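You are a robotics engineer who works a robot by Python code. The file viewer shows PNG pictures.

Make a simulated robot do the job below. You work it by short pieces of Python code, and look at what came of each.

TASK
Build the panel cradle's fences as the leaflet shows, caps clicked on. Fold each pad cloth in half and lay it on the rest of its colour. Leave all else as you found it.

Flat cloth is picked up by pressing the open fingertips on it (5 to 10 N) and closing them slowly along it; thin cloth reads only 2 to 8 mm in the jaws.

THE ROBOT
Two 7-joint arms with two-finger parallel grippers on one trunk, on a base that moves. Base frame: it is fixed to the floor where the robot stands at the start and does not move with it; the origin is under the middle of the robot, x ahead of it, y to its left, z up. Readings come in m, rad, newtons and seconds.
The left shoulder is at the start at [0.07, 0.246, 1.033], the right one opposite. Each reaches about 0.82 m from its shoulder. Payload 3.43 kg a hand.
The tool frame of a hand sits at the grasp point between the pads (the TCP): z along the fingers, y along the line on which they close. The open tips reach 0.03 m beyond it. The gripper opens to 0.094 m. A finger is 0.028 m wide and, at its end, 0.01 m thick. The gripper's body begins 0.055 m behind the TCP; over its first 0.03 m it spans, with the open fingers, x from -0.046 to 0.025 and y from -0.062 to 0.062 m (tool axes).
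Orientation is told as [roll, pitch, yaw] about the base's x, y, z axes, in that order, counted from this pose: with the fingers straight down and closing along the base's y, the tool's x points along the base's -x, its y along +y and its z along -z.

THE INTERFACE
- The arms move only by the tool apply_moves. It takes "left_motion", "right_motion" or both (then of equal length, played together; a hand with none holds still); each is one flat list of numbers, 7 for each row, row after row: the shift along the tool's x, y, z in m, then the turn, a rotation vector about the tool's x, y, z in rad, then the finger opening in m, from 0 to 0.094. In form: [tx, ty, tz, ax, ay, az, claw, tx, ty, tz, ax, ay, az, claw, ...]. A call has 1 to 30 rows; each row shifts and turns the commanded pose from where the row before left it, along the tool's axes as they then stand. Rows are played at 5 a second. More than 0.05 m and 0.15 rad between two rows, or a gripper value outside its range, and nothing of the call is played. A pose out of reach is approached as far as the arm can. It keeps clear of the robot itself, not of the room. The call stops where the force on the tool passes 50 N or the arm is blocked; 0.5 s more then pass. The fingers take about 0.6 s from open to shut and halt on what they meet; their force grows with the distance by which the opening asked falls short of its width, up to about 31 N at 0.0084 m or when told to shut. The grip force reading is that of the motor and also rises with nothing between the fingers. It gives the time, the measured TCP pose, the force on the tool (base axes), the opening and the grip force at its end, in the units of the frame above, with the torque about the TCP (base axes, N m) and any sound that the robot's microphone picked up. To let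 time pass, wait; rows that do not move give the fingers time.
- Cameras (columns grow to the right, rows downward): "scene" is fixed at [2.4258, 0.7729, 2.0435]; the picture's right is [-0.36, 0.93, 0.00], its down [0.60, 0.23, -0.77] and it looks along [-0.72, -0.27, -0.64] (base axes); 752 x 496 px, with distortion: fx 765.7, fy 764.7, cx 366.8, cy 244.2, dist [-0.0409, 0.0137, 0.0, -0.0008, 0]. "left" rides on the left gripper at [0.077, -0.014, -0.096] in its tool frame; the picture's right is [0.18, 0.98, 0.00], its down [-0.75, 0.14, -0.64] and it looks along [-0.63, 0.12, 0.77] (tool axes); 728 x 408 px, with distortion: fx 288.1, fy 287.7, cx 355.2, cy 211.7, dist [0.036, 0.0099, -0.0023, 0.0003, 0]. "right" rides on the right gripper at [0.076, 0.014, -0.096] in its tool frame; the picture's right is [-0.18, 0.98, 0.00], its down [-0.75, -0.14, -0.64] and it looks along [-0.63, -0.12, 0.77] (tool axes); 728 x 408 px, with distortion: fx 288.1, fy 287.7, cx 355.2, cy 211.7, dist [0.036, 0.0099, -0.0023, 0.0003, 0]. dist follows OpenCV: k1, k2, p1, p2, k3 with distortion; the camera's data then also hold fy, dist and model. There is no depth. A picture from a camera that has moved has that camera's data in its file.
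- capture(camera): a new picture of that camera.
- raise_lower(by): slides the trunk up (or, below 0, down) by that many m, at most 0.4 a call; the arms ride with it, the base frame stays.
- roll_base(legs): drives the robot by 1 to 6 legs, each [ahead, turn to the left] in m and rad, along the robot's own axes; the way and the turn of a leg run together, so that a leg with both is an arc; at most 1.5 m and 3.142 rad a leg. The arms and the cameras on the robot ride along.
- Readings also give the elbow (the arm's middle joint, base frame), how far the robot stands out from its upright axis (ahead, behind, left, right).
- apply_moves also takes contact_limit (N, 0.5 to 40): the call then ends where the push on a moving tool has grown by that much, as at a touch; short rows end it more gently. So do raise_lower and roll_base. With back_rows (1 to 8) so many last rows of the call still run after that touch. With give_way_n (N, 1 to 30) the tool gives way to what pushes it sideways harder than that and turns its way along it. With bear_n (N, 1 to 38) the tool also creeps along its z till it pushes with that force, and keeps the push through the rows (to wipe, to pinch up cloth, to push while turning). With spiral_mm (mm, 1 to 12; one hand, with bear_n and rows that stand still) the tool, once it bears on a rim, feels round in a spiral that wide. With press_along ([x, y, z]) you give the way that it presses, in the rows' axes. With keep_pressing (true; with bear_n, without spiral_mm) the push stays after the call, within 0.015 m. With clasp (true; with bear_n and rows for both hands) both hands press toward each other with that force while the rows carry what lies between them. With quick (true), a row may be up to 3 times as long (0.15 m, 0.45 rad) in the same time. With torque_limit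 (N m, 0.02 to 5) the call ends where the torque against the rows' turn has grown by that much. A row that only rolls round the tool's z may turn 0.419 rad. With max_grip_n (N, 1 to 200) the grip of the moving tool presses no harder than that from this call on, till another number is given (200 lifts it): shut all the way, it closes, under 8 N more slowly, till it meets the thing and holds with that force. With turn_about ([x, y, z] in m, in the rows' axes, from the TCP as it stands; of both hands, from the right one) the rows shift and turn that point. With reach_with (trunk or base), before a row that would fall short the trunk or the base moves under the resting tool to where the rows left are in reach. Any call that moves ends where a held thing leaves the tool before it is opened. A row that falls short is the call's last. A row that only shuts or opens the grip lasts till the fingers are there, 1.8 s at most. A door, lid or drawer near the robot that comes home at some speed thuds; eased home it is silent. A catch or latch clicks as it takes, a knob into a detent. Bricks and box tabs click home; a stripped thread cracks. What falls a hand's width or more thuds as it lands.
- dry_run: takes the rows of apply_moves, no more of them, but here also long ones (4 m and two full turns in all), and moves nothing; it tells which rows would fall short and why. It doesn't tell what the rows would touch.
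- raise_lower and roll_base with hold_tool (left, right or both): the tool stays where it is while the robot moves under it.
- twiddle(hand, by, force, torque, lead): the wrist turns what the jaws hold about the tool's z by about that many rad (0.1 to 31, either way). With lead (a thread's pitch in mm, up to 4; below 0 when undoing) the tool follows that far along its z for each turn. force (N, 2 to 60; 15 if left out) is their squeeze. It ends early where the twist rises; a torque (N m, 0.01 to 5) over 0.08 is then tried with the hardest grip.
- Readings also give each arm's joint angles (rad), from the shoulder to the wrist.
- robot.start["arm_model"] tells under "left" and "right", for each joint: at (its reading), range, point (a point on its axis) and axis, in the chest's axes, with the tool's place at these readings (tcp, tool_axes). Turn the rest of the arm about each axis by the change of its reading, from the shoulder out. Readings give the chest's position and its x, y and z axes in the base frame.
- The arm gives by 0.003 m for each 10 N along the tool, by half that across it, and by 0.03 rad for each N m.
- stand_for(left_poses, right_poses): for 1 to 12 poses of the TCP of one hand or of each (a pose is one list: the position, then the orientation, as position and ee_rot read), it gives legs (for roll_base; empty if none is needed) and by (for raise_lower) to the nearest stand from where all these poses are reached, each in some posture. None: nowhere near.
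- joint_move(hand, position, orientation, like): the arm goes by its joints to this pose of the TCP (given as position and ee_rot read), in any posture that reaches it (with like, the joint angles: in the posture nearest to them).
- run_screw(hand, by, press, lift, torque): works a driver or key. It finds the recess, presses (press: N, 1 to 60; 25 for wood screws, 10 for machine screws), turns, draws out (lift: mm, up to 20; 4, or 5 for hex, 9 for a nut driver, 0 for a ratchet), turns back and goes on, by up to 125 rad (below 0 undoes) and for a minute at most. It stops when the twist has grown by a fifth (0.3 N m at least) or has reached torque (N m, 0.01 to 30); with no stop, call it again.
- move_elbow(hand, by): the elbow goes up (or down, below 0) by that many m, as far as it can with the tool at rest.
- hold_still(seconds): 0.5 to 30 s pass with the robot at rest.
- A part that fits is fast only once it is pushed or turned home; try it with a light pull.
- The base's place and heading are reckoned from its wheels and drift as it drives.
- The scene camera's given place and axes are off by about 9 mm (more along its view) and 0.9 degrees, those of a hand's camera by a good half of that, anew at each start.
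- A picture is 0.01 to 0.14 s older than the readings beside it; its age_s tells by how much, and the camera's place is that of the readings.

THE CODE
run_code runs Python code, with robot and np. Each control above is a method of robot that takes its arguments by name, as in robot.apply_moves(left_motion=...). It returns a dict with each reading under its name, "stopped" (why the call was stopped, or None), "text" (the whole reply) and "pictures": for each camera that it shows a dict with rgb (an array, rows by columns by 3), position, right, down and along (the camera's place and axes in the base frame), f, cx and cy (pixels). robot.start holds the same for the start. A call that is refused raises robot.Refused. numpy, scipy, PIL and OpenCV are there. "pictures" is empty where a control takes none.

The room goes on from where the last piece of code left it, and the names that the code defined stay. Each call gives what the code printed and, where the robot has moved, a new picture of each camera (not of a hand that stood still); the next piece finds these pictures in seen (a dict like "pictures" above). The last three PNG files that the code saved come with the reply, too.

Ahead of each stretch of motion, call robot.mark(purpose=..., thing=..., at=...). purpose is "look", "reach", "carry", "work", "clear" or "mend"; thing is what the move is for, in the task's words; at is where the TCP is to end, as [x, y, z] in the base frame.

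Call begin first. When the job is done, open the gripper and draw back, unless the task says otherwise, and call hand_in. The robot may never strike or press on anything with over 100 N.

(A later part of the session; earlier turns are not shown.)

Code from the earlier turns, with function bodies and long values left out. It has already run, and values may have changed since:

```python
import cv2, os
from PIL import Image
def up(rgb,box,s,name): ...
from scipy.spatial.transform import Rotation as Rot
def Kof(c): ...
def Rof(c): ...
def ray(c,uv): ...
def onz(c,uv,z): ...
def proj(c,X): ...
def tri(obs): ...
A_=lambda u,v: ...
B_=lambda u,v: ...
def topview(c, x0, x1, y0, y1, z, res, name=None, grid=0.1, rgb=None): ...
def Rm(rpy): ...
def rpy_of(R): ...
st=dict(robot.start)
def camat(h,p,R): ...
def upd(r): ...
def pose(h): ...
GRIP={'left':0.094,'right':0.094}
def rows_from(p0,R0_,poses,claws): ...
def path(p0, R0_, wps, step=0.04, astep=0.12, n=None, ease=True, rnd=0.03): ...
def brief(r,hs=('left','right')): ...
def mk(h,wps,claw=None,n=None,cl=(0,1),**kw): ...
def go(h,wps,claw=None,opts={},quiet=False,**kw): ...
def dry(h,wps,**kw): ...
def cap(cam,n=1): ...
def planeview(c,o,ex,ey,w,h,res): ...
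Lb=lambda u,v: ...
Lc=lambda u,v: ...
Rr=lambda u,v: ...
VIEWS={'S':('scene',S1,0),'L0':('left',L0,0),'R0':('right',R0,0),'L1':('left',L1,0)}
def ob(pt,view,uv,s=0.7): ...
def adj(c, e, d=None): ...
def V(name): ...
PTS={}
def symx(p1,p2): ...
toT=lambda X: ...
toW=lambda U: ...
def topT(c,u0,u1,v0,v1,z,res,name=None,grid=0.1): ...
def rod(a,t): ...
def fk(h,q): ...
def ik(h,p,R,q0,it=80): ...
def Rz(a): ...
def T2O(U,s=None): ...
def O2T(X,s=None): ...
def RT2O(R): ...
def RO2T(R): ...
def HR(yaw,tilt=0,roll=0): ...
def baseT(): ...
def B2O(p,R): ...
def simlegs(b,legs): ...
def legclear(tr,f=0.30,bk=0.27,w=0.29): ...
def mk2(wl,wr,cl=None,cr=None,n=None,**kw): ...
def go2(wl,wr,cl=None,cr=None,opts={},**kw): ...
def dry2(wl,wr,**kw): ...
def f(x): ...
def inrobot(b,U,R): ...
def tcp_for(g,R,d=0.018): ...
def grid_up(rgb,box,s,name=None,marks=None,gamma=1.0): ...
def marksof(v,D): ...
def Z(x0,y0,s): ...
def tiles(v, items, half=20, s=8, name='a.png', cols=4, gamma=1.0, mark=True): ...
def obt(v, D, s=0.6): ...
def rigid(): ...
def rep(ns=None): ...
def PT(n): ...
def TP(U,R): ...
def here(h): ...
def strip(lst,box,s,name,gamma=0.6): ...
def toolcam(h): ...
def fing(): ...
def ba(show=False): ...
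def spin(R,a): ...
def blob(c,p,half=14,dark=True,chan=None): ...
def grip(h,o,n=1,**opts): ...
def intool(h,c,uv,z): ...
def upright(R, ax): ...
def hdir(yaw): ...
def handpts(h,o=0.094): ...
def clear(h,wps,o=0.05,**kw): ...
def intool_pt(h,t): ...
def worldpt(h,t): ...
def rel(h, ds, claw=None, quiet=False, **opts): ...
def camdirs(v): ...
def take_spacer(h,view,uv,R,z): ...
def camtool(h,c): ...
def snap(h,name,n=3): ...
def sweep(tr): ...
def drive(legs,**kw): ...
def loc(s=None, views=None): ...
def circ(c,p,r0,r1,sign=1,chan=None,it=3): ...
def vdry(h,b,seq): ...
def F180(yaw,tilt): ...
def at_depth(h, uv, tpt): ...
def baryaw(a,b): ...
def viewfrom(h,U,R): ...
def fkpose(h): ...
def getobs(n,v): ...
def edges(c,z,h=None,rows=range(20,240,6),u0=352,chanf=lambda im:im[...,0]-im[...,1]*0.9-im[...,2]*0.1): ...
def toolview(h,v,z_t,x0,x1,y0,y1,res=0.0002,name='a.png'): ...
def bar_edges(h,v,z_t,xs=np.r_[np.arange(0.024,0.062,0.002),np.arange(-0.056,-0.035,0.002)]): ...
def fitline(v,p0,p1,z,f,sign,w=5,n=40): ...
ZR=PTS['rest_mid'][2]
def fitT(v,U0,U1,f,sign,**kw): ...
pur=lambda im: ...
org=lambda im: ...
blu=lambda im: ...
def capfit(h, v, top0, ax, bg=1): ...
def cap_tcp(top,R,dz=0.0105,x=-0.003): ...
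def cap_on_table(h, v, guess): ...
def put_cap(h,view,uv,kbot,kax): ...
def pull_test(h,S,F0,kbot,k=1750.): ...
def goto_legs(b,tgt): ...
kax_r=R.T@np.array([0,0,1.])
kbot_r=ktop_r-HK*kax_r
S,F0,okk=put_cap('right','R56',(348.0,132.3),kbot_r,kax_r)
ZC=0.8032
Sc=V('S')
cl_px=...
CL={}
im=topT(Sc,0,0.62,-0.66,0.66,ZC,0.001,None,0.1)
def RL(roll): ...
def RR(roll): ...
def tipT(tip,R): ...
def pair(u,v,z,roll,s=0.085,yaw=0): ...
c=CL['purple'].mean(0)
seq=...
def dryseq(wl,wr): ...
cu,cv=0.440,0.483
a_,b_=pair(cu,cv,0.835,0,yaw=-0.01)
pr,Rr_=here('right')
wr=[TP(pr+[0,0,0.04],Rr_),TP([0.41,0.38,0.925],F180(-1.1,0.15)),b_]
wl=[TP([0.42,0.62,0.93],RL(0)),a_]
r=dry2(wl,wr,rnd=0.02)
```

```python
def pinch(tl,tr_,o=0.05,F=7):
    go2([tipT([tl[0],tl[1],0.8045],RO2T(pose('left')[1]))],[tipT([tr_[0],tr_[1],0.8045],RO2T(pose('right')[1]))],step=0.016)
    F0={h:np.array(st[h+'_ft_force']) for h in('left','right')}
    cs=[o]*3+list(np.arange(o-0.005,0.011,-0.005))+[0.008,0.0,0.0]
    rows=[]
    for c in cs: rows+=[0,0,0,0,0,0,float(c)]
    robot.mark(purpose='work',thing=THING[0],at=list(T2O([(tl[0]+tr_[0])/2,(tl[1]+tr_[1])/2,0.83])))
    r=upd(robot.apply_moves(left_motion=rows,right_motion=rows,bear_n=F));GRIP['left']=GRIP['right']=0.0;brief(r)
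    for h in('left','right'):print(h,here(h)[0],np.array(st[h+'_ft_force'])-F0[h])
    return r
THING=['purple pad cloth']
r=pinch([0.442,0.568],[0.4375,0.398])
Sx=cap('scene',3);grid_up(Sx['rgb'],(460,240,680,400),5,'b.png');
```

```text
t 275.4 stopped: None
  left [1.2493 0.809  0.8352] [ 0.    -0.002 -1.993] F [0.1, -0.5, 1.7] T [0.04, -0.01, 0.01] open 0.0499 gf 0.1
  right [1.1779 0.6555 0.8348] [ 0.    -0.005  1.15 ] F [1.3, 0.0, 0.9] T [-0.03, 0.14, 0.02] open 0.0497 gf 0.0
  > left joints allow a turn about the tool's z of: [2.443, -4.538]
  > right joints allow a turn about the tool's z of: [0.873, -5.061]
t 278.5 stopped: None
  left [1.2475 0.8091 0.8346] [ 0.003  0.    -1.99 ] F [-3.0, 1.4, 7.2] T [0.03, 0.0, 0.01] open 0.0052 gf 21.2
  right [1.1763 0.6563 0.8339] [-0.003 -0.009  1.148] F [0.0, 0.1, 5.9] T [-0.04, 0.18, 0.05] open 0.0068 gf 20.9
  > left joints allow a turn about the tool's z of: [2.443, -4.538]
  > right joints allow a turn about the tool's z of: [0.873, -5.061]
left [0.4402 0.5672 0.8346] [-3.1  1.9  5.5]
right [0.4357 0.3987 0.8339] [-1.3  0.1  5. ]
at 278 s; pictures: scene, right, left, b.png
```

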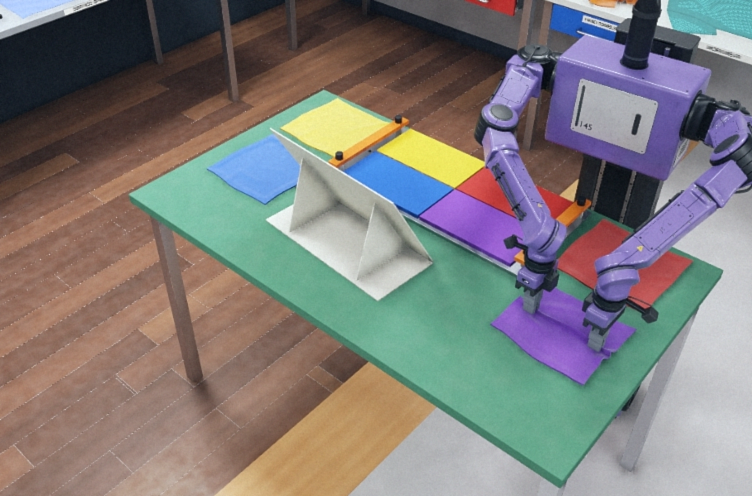

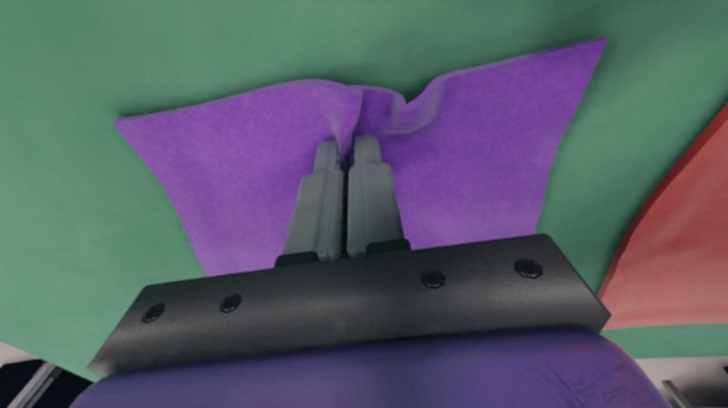

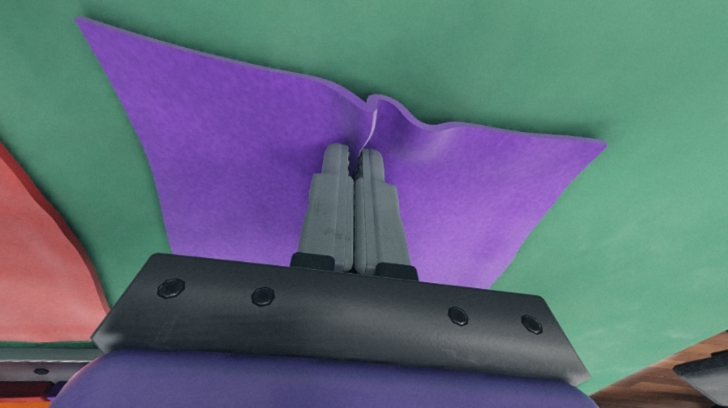

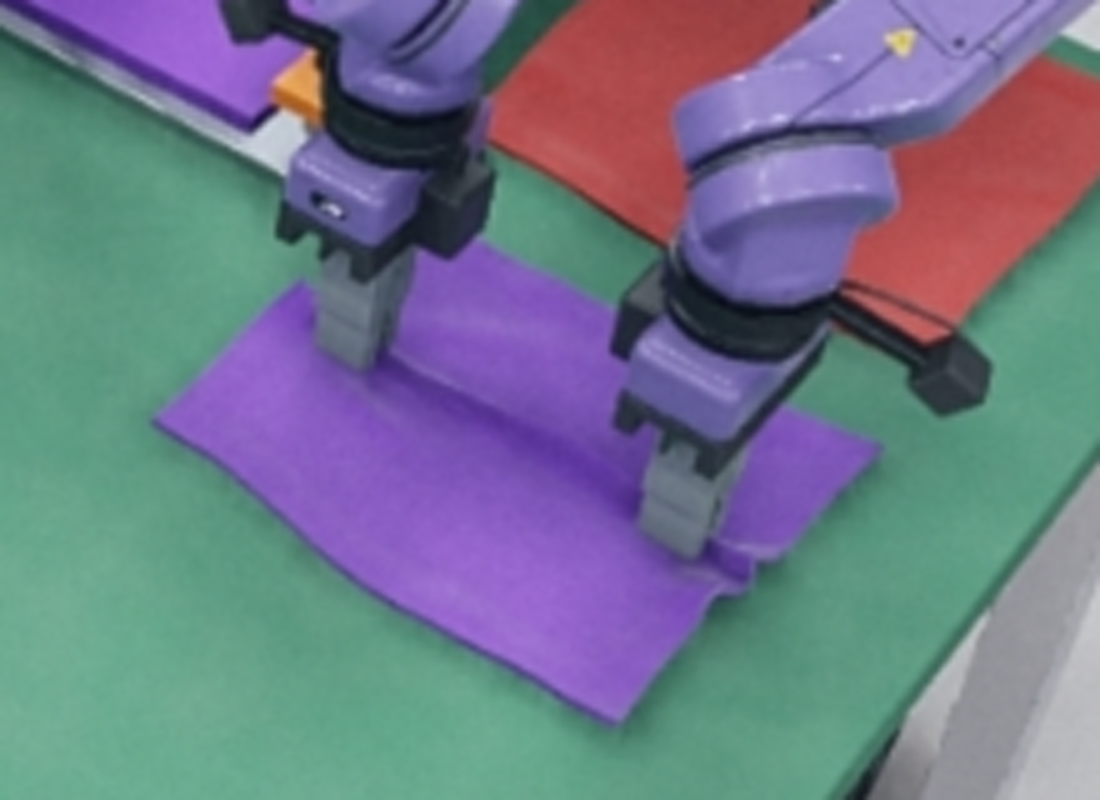

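```python
a_,b_=pair(0.43,0.483,1.0,0,yaw=-0.01)
r=go2([a_],[b_],step=0.03)
Sx=cap('scene',3);grid_up(Sx['rgb'],(460,170,700,400),5,'b.png');
```

```text
t 280.6 stopped: None
  left [1.2413 0.8127 1.0257] [ 0.002  0.    -1.991] F [-0.2, -1.5, -0.1] T [-0.04, 0.05, -0.02] open 0.0047 gf 19.7
  right [1.173  0.6575 1.026 ] [0.009 0.    1.155] F [1.3, 1.8, -0.1] T [0.03, 0.09, -0.02] open 0.0065 gf 20.5
  > left joints allow a turn about the tool's z of: [3.142, -4.363]
  > right joints allow a turn about the tool's z of: [1.047, -4.887]
at 282 s; pictures: scene, right, left, b.png
```

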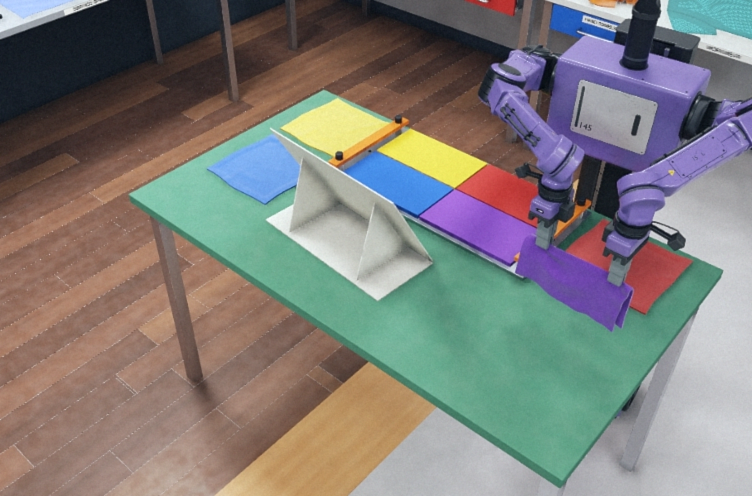

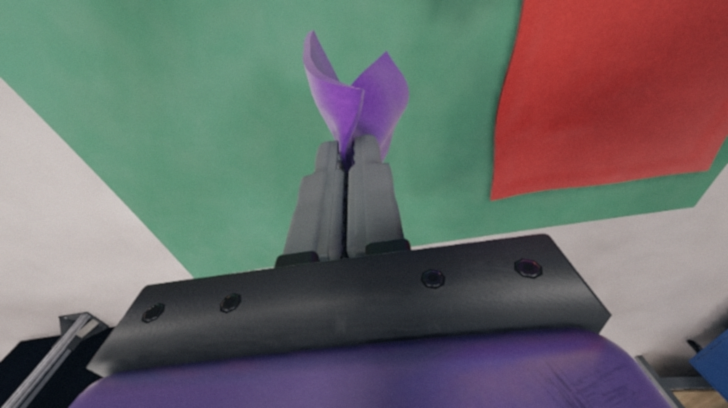

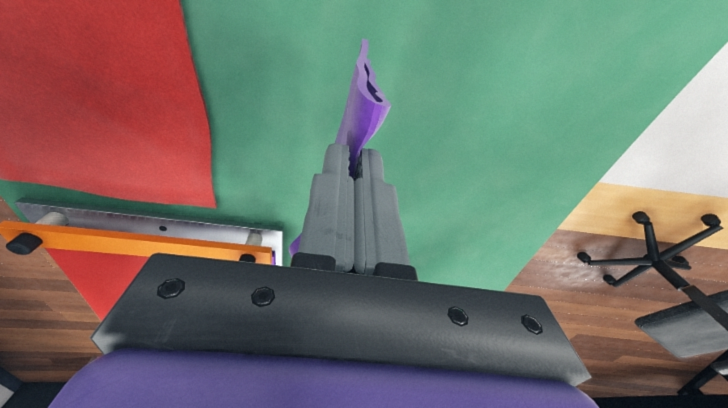

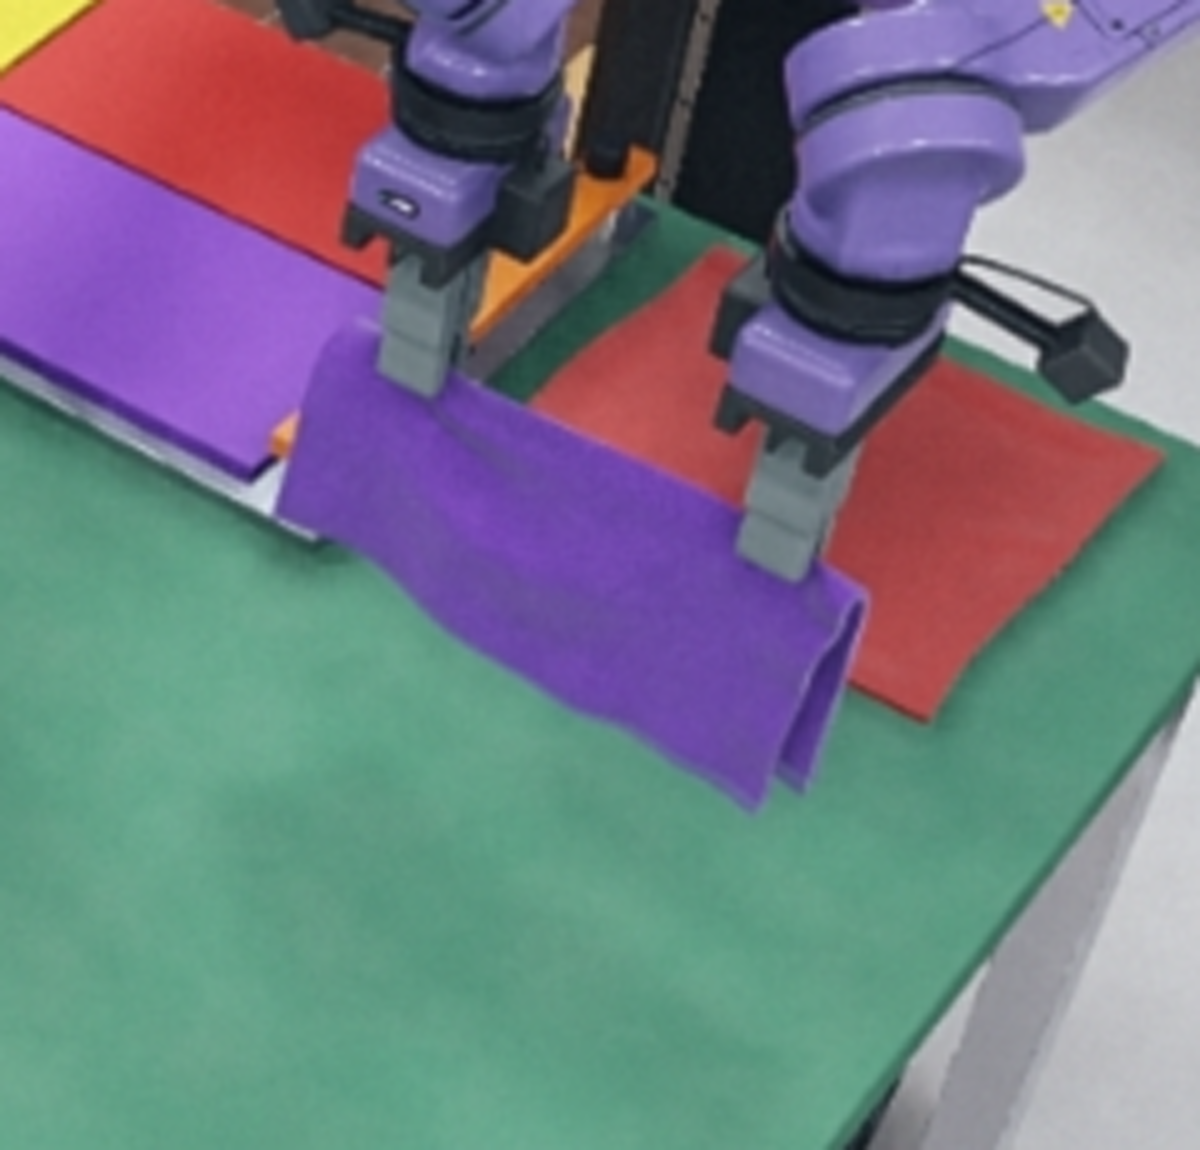

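```python
VL=0.146
def pairs(seq,**kw):
    s=[pair(*x,**kw) for x in seq];return [a for a,b in s],[b for a,b in s]
seq1=[(0.30,0.38,1.0,0.15),(0.20,0.21,0.995,0.4),(0.165,VL,0.965,0.45),(0.185,VL,0.93,0.45),(0.245,VL,0.885,0.45)]
seq2=[(0.29,VL,0.855,0.45),(0.325,VL,0.84,0.45)]
wl,wr=pairs(seq1+seq2);print(min(clear('right',wr,0.02)),min(clear('left',wl,0.02)))
r=dry2(wl,wr,step=0.03,rnd=0.02)
if 'short' not in r['text']:
    robot.mark(purpose='carry',thing=THING[0],at=list(T2O([0.338,VL,0.867])))
    wl,wr=pairs(seq1);go2(wl,wr,step=0.03,rnd=0.02)
    Sx=cap('scene',3);grid_up(Sx['rgb'],(390,100,610,290),5,'b.png')
```

```text
0.066 0.095
23 rows; every row is in reach
t 288.1 stopped: None
  left [0.9452 0.5733 0.9135] [-0.45  -0.004 -1.979] F [-0.6, -2.3, 2.0] T [0.01, -0.1, -0.04] open 0.0044 gf 19.2
  right [0.8777 0.4169 0.912 ] [0.447 0.005 1.157] F [0.7, 1.5, -0.3] T [0.06, -0.05, -0.07] open 0.006 gf 19.1
  > left joints allow a turn about the tool's z of: [4.014, -0.524]
  > right joints allow a turn about the tool's z of: [1.222, -4.712]
at 288 s; pictures: scene, right, left, b.png
```

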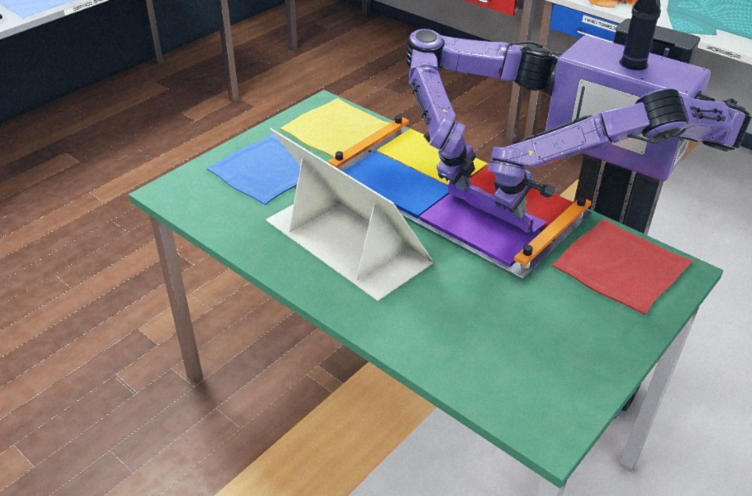

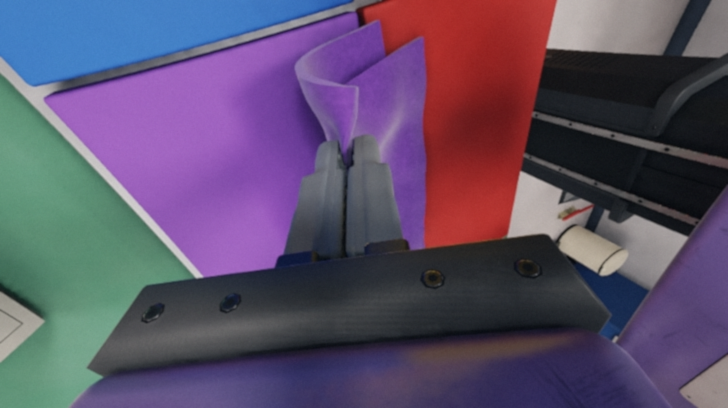

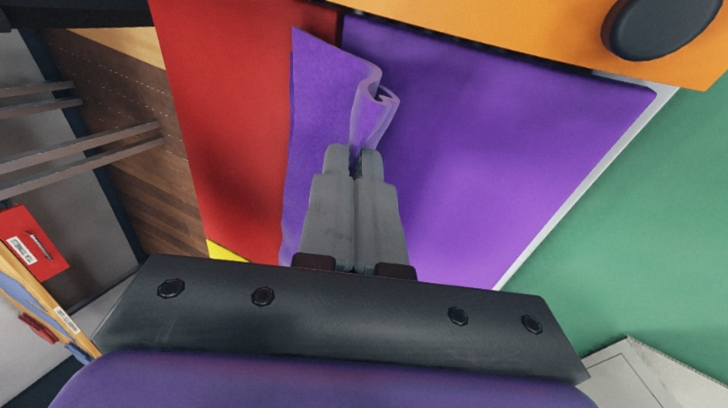

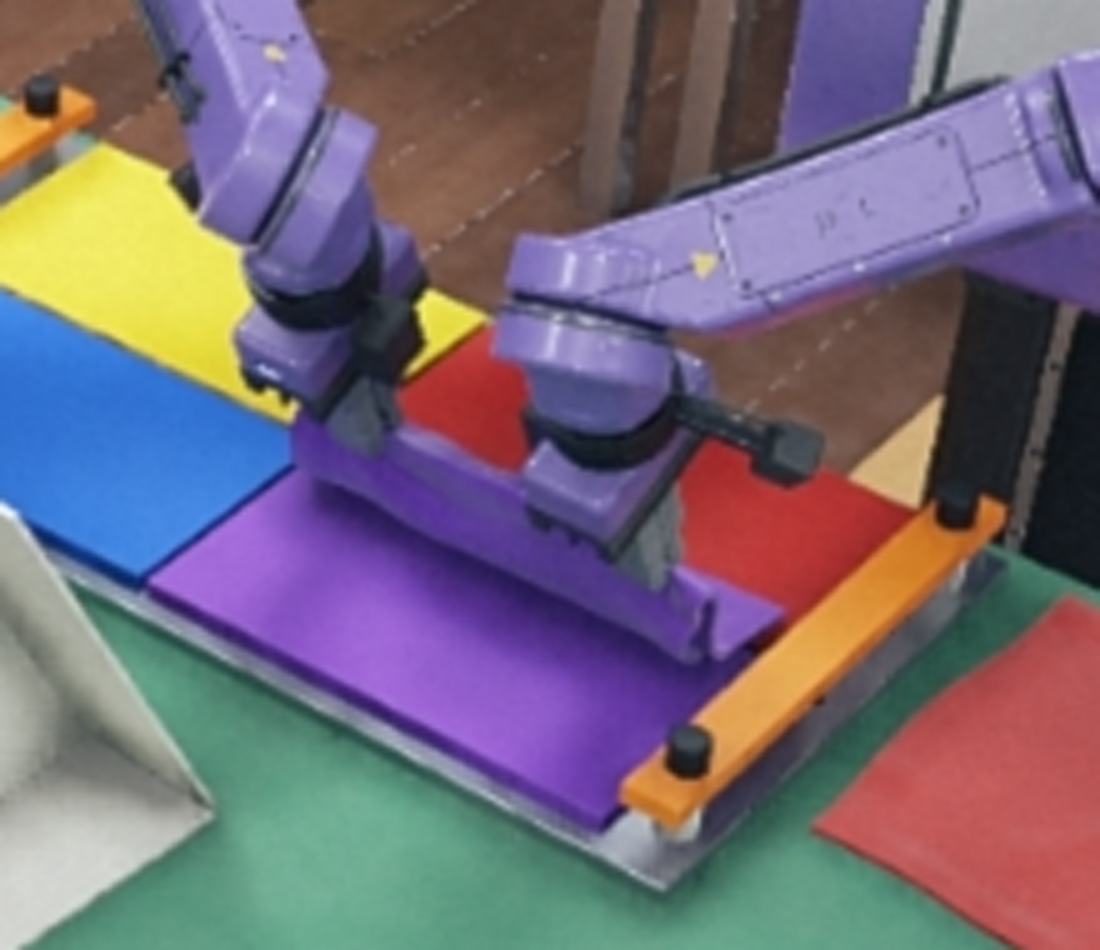

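```python
wl,wr=pairs(seq2);go2(wl,wr,step=0.02,rnd=0.01)
def both_top(tag,u0,u1,v0,v1,z,name='a.png',res=0.0005):
    snap('left','L'+tag,2);snap('right','R'+tag,2)
    a=topT(V('L'+tag),u0,u1,v0,v1,z,res,None,0.05);b=topT(V('R'+tag),u0,u1,v0,v1,z,res,None,0.05);Image.fromarray(np.hstack([a,b])).save(name)
both_top('58',0.15,0.40,-0.03,0.32,0.832)
Sx=cap('scene',3);grid_up(Sx['rgb'],(390,120,610,290),5,'b.png');
```

```text
t 289.9 stopped: None
  left [1.0202 0.5421 0.8663] [-0.456  0.    -1.979] F [-1.0, -1.8, 1.7] T [0.01, -0.11, -0.06] open 0.0044 gf 18.9
  right [0.9528 0.3861 0.8676] [ 0.45  -0.003  1.166] F [0.6, 1.3, -0.5] T [0.03, -0.02, -0.05] open 0.006 gf 18.5
  > left joints allow a turn about the tool's z of: [3.316, -0.349]
  > right joints allow a turn about the tool's z of: [1.396, -4.538]
at 290 s; pictures: scene, right, left, a.png, b.png
```

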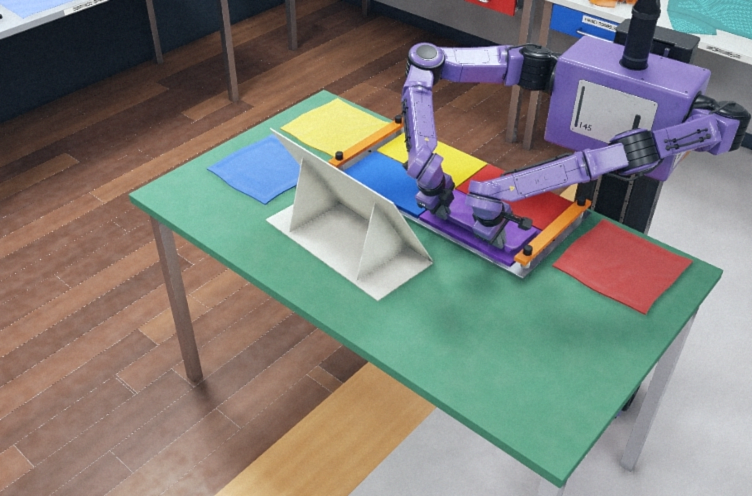

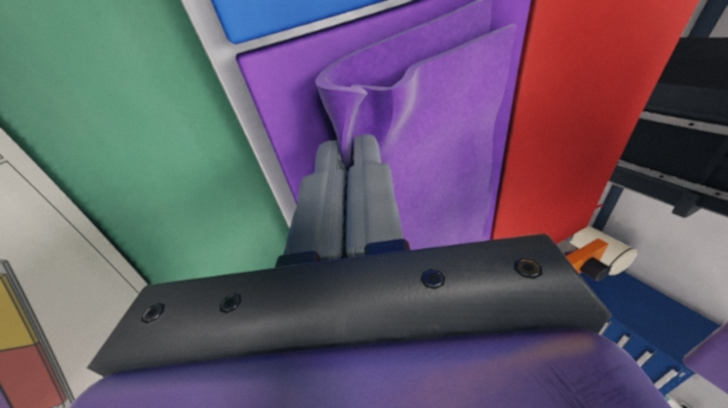

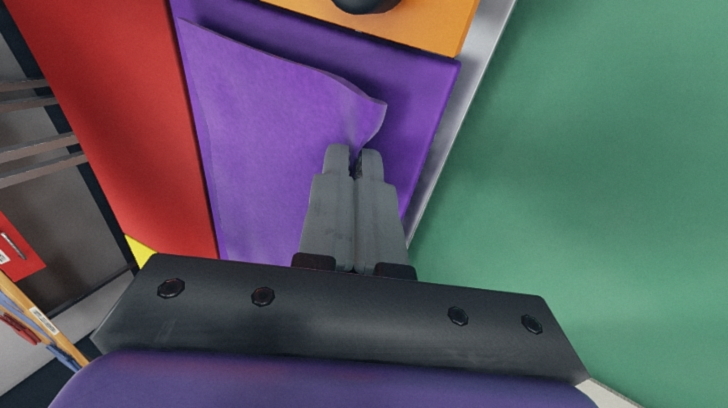

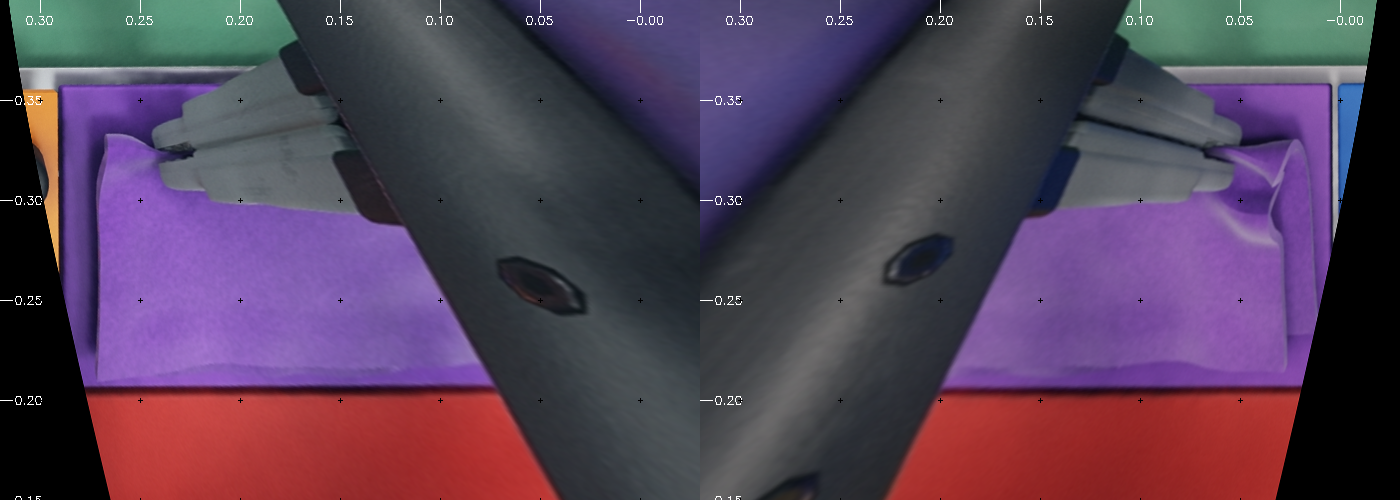

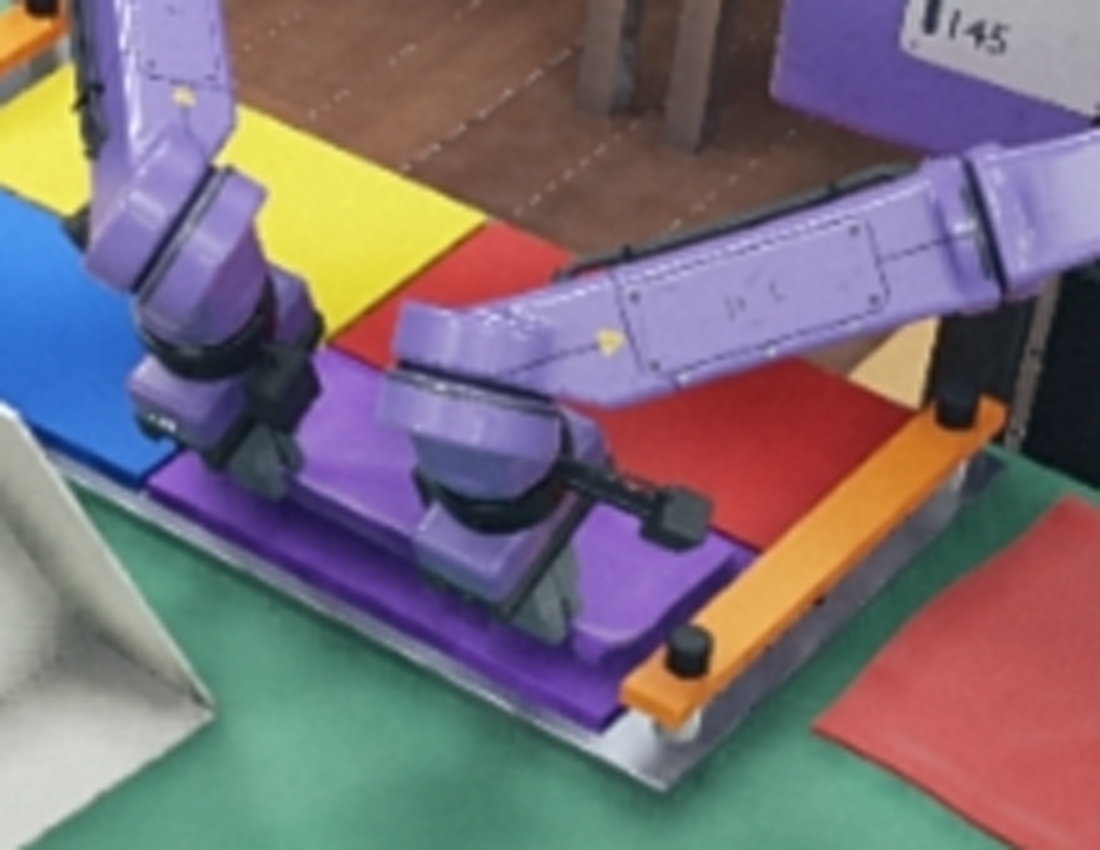

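```python
def lay_end(u,v,du=0.0,z=0.839,roll=0.45):
    if du: wl,wr=pairs([(u+du,v,z,roll)]);go2(wl,wr,step=0.01)
    robot.mark(purpose='clear',thing=THING[0],at=list(T2O([u+du,v,0.94])))
    rows=[0,0,0,0,0,0,0.016, 0,0,-0.002,0,0,0,0.026, 0,0,-0.008,0,0,0,0.026, 0,0,-0.015,0,0,0,0.026]
    r=upd(robot.apply_moves(left_motion=rows,right_motion=rows));GRIP['left']=GRIP['right']=0.026;brief(r,())
lay_end(0.325,VL,0.007)
wl,wr=pairs([(0.35,VL+0.005,0.90,0.3),(0.36,VL+0.05,0.92,0.15)])
go2(wl,wr,step=0.03,rnd=0.02)
both_top('59',0.15,0.40,-0.03,0.32,0.834)
Sx=cap('scene',3);grid_up(Sx['rgb'],(390,120,610,290),5,'b.png');
```

```text
t 291.0 stopped: None
  left [1.0264 0.5384 0.8664] [-0.449  0.005 -1.986] F [-0.9, -1.8, 1.0] T [-0.02, -0.08, -0.05] open 0.0044 gf 19.5
  right [0.9585 0.3828 0.8663] [0.442 0.002 1.157] F [0.6, 1.6, -0.7] T [0.06, 0.01, -0.03] open 0.006 gf 18.4
  > left joints allow a turn about the tool's z of: [3.142, -3.142]
  > right joints allow a turn about the tool's z of: [1.396, -4.538]
t 292.9 stopped: None
  > left joints allow a turn about the tool's z of: [3.142, -3.142]
  > right joints allow a turn about the tool's z of: [1.396, -4.538]
t 294.4 stopped: None
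  left [1.0632 0.5765 0.9498] [-0.148 -0.003 -1.979] F [-0.7, -0.6, 0.2] T [0.09, -0.12, -0.03] open 0.0265 gf 0.0
  right [0.9961 0.4197 0.9506] [ 0.152 -0.007  1.164] F [0.7, -0.5, -0.2] T [0.08, 0.08, -0.02] open 0.026 gf 0.2
  > left joints allow a turn about the tool's z of: [3.665, -2.094]
  > right joints allow a turn about the tool's z of: [1.222, -4.887]
at 294 s; pictures: scene, right, left, a.png, b.png
```

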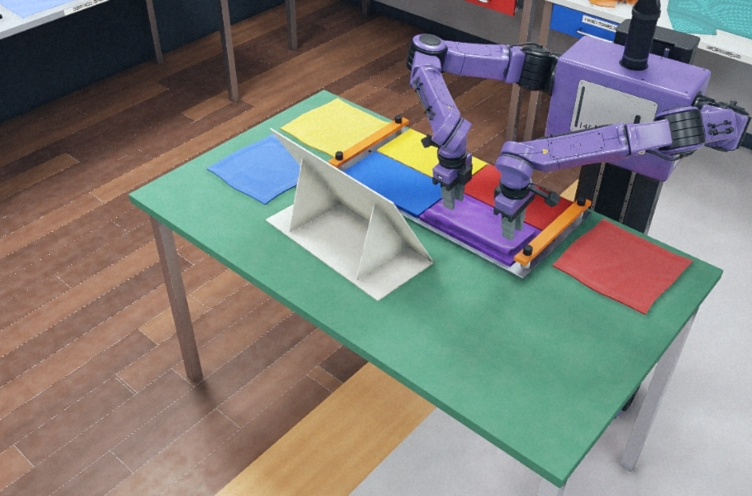

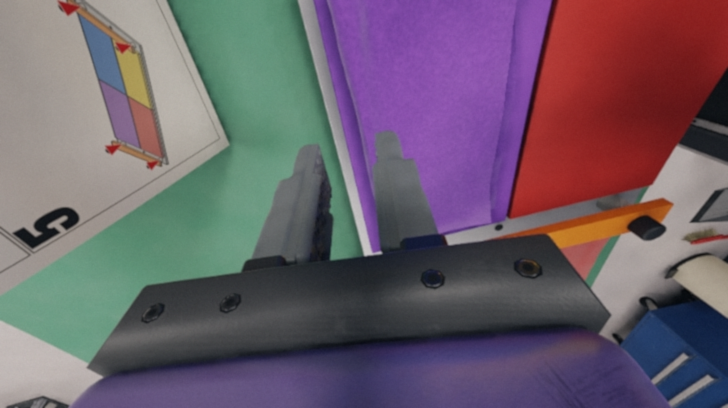

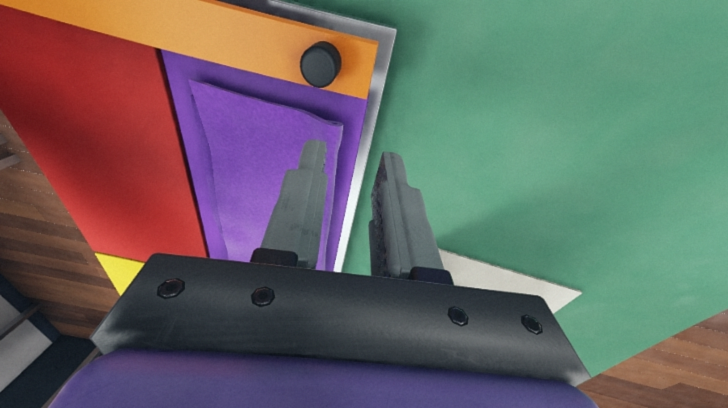

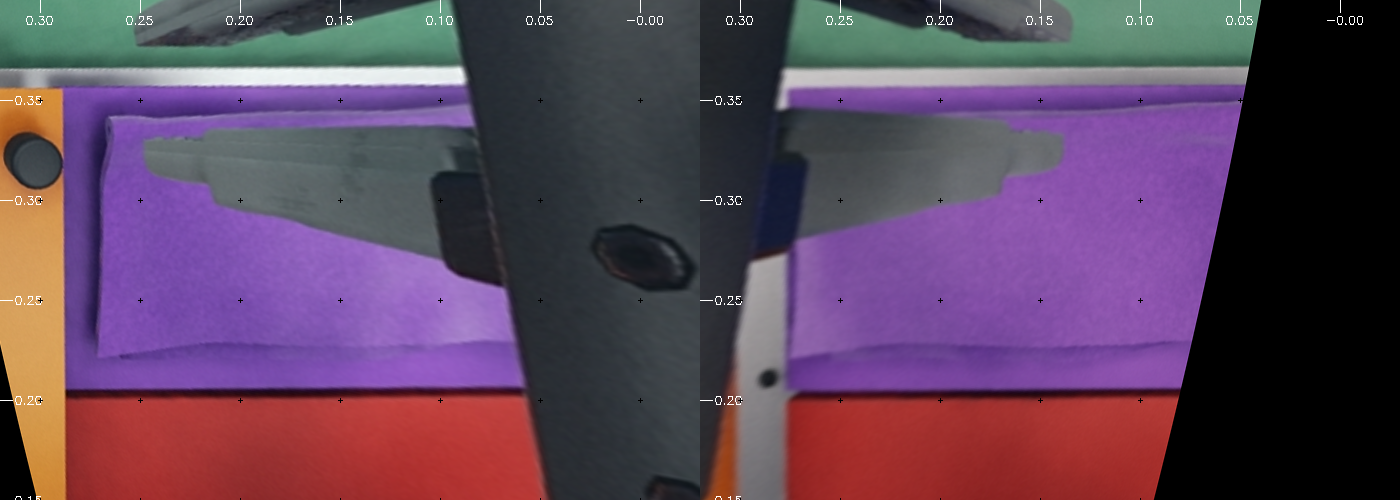

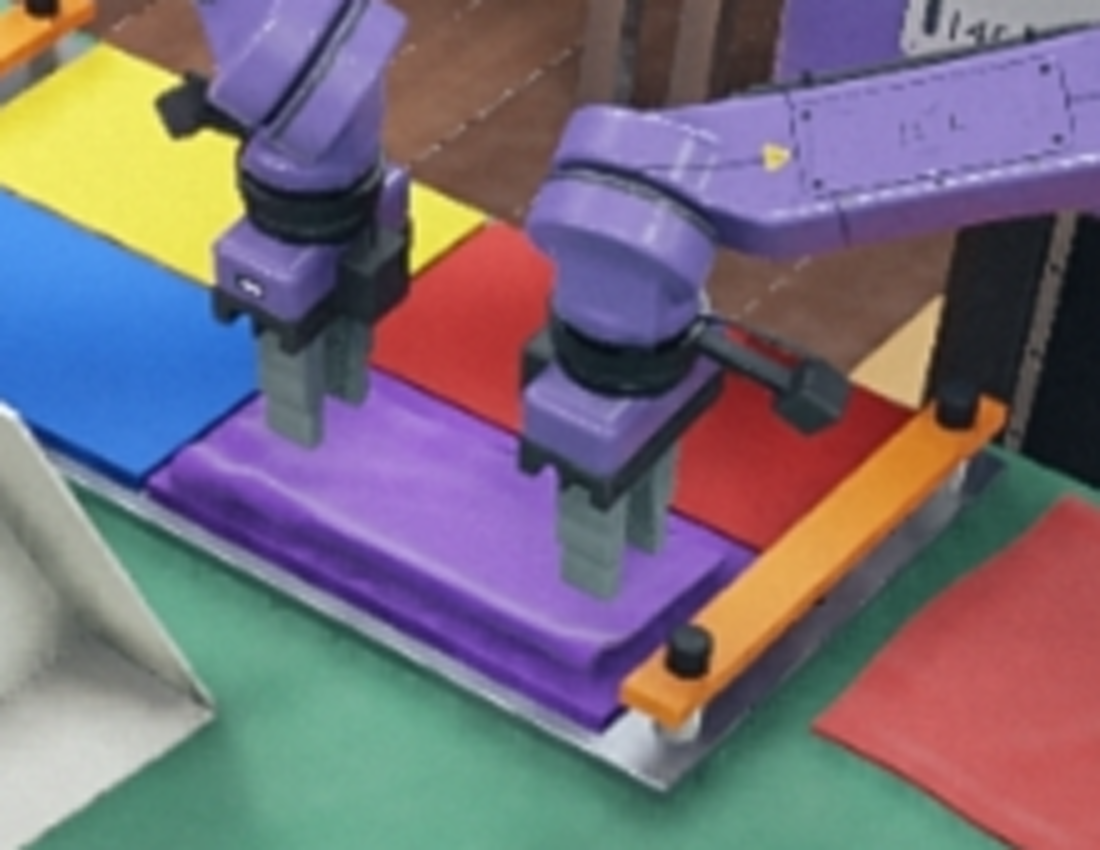

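```python
THING[0]='red pad cloth'
lg=[(-0.17,-0.10)];bN=simlegs(baseT(),lg)[-1];print(bN)
cu,cv=0.150,0.4835
def relpose(b,w):
    p,R=w;return B2O(*inrobot(b,O2T(p),RO2T(R)))
a_,b_=pair(cu,cv,0.905,0,yaw=-0.005)
wl=[relpose(bN,a_)];wr=[relpose(bN,b_)];print(O2T(wl[0][0]),O2T(wr[0][0]))
seq=[(cu,cv,0.905,0),(cu,cv,0.80,0),(cu,cv,1.0,0),(0.12,0.38,1.0,0.15),(0.04,0.21,0.995,0.4),(0.01,VL,0.965,0.45),(0.03,VL,0.93,0.45),(0.09,VL,0.885,0.45),(0.172,VL,0.84,0.45)]
l_,r_=pairs(seq);r=dryseq([relpose(bN,w) for w in l_],[relpose(bN,w) for w in r_])
if 'short' not in r['text']:
    robot.mark(purpose='reach',thing=THING[0],at=list(T2O([cu,cv,0.83])))
    go2(wl,wr,0.05,0.05)
    r=drive(lg)
    snap('left','L60');snap('right','R60')
    a=grid_up(VIEWS['L60'][1]['rgb'],(0,0,728,408),2,'a.png',marksof('L60',PTS));a=grid_up(VIEWS['R60'][1]['rgb'],(0,0,728,408),2,'b.png',marksof('R60',PTS))
    Sx=cap('scene',4);grid_up(Sx['rgb'],(390,120,610,290),5,'c.png')
```

```text
[-0.3018  0.288   0.0027]
[0.2899 0.6212 0.935 ] [0.306 0.452 0.935]
every row is in reach
t 296.9 stopped: None
  left [1.1317 0.9184 0.9359] [-0.005  0.003 -1.89 ] F [-0.4, -0.2, 0.5] T [0.03, -0.06, 0.0] open 0.0494 gf 0.1
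  right [1.0794 0.7572 0.9338] [0.002 0.002 1.253] F [0.4, 0.1, 0.3] T [0.02, 0.06, 0.01] open 0.0502 gf 0.1
  > left joints allow a turn about the tool's z of: [2.793, -4.712]
  > right joints allow a turn about the tool's z of: [0.698, -5.411]
t 298.8 stopped: None
stand 12 [-0.3016  0.2896  0.0037] [0.4561, 0.8476, 1.1145]
at 299 s; pictures: scene, right, left, a.png, b.png, c.png
```

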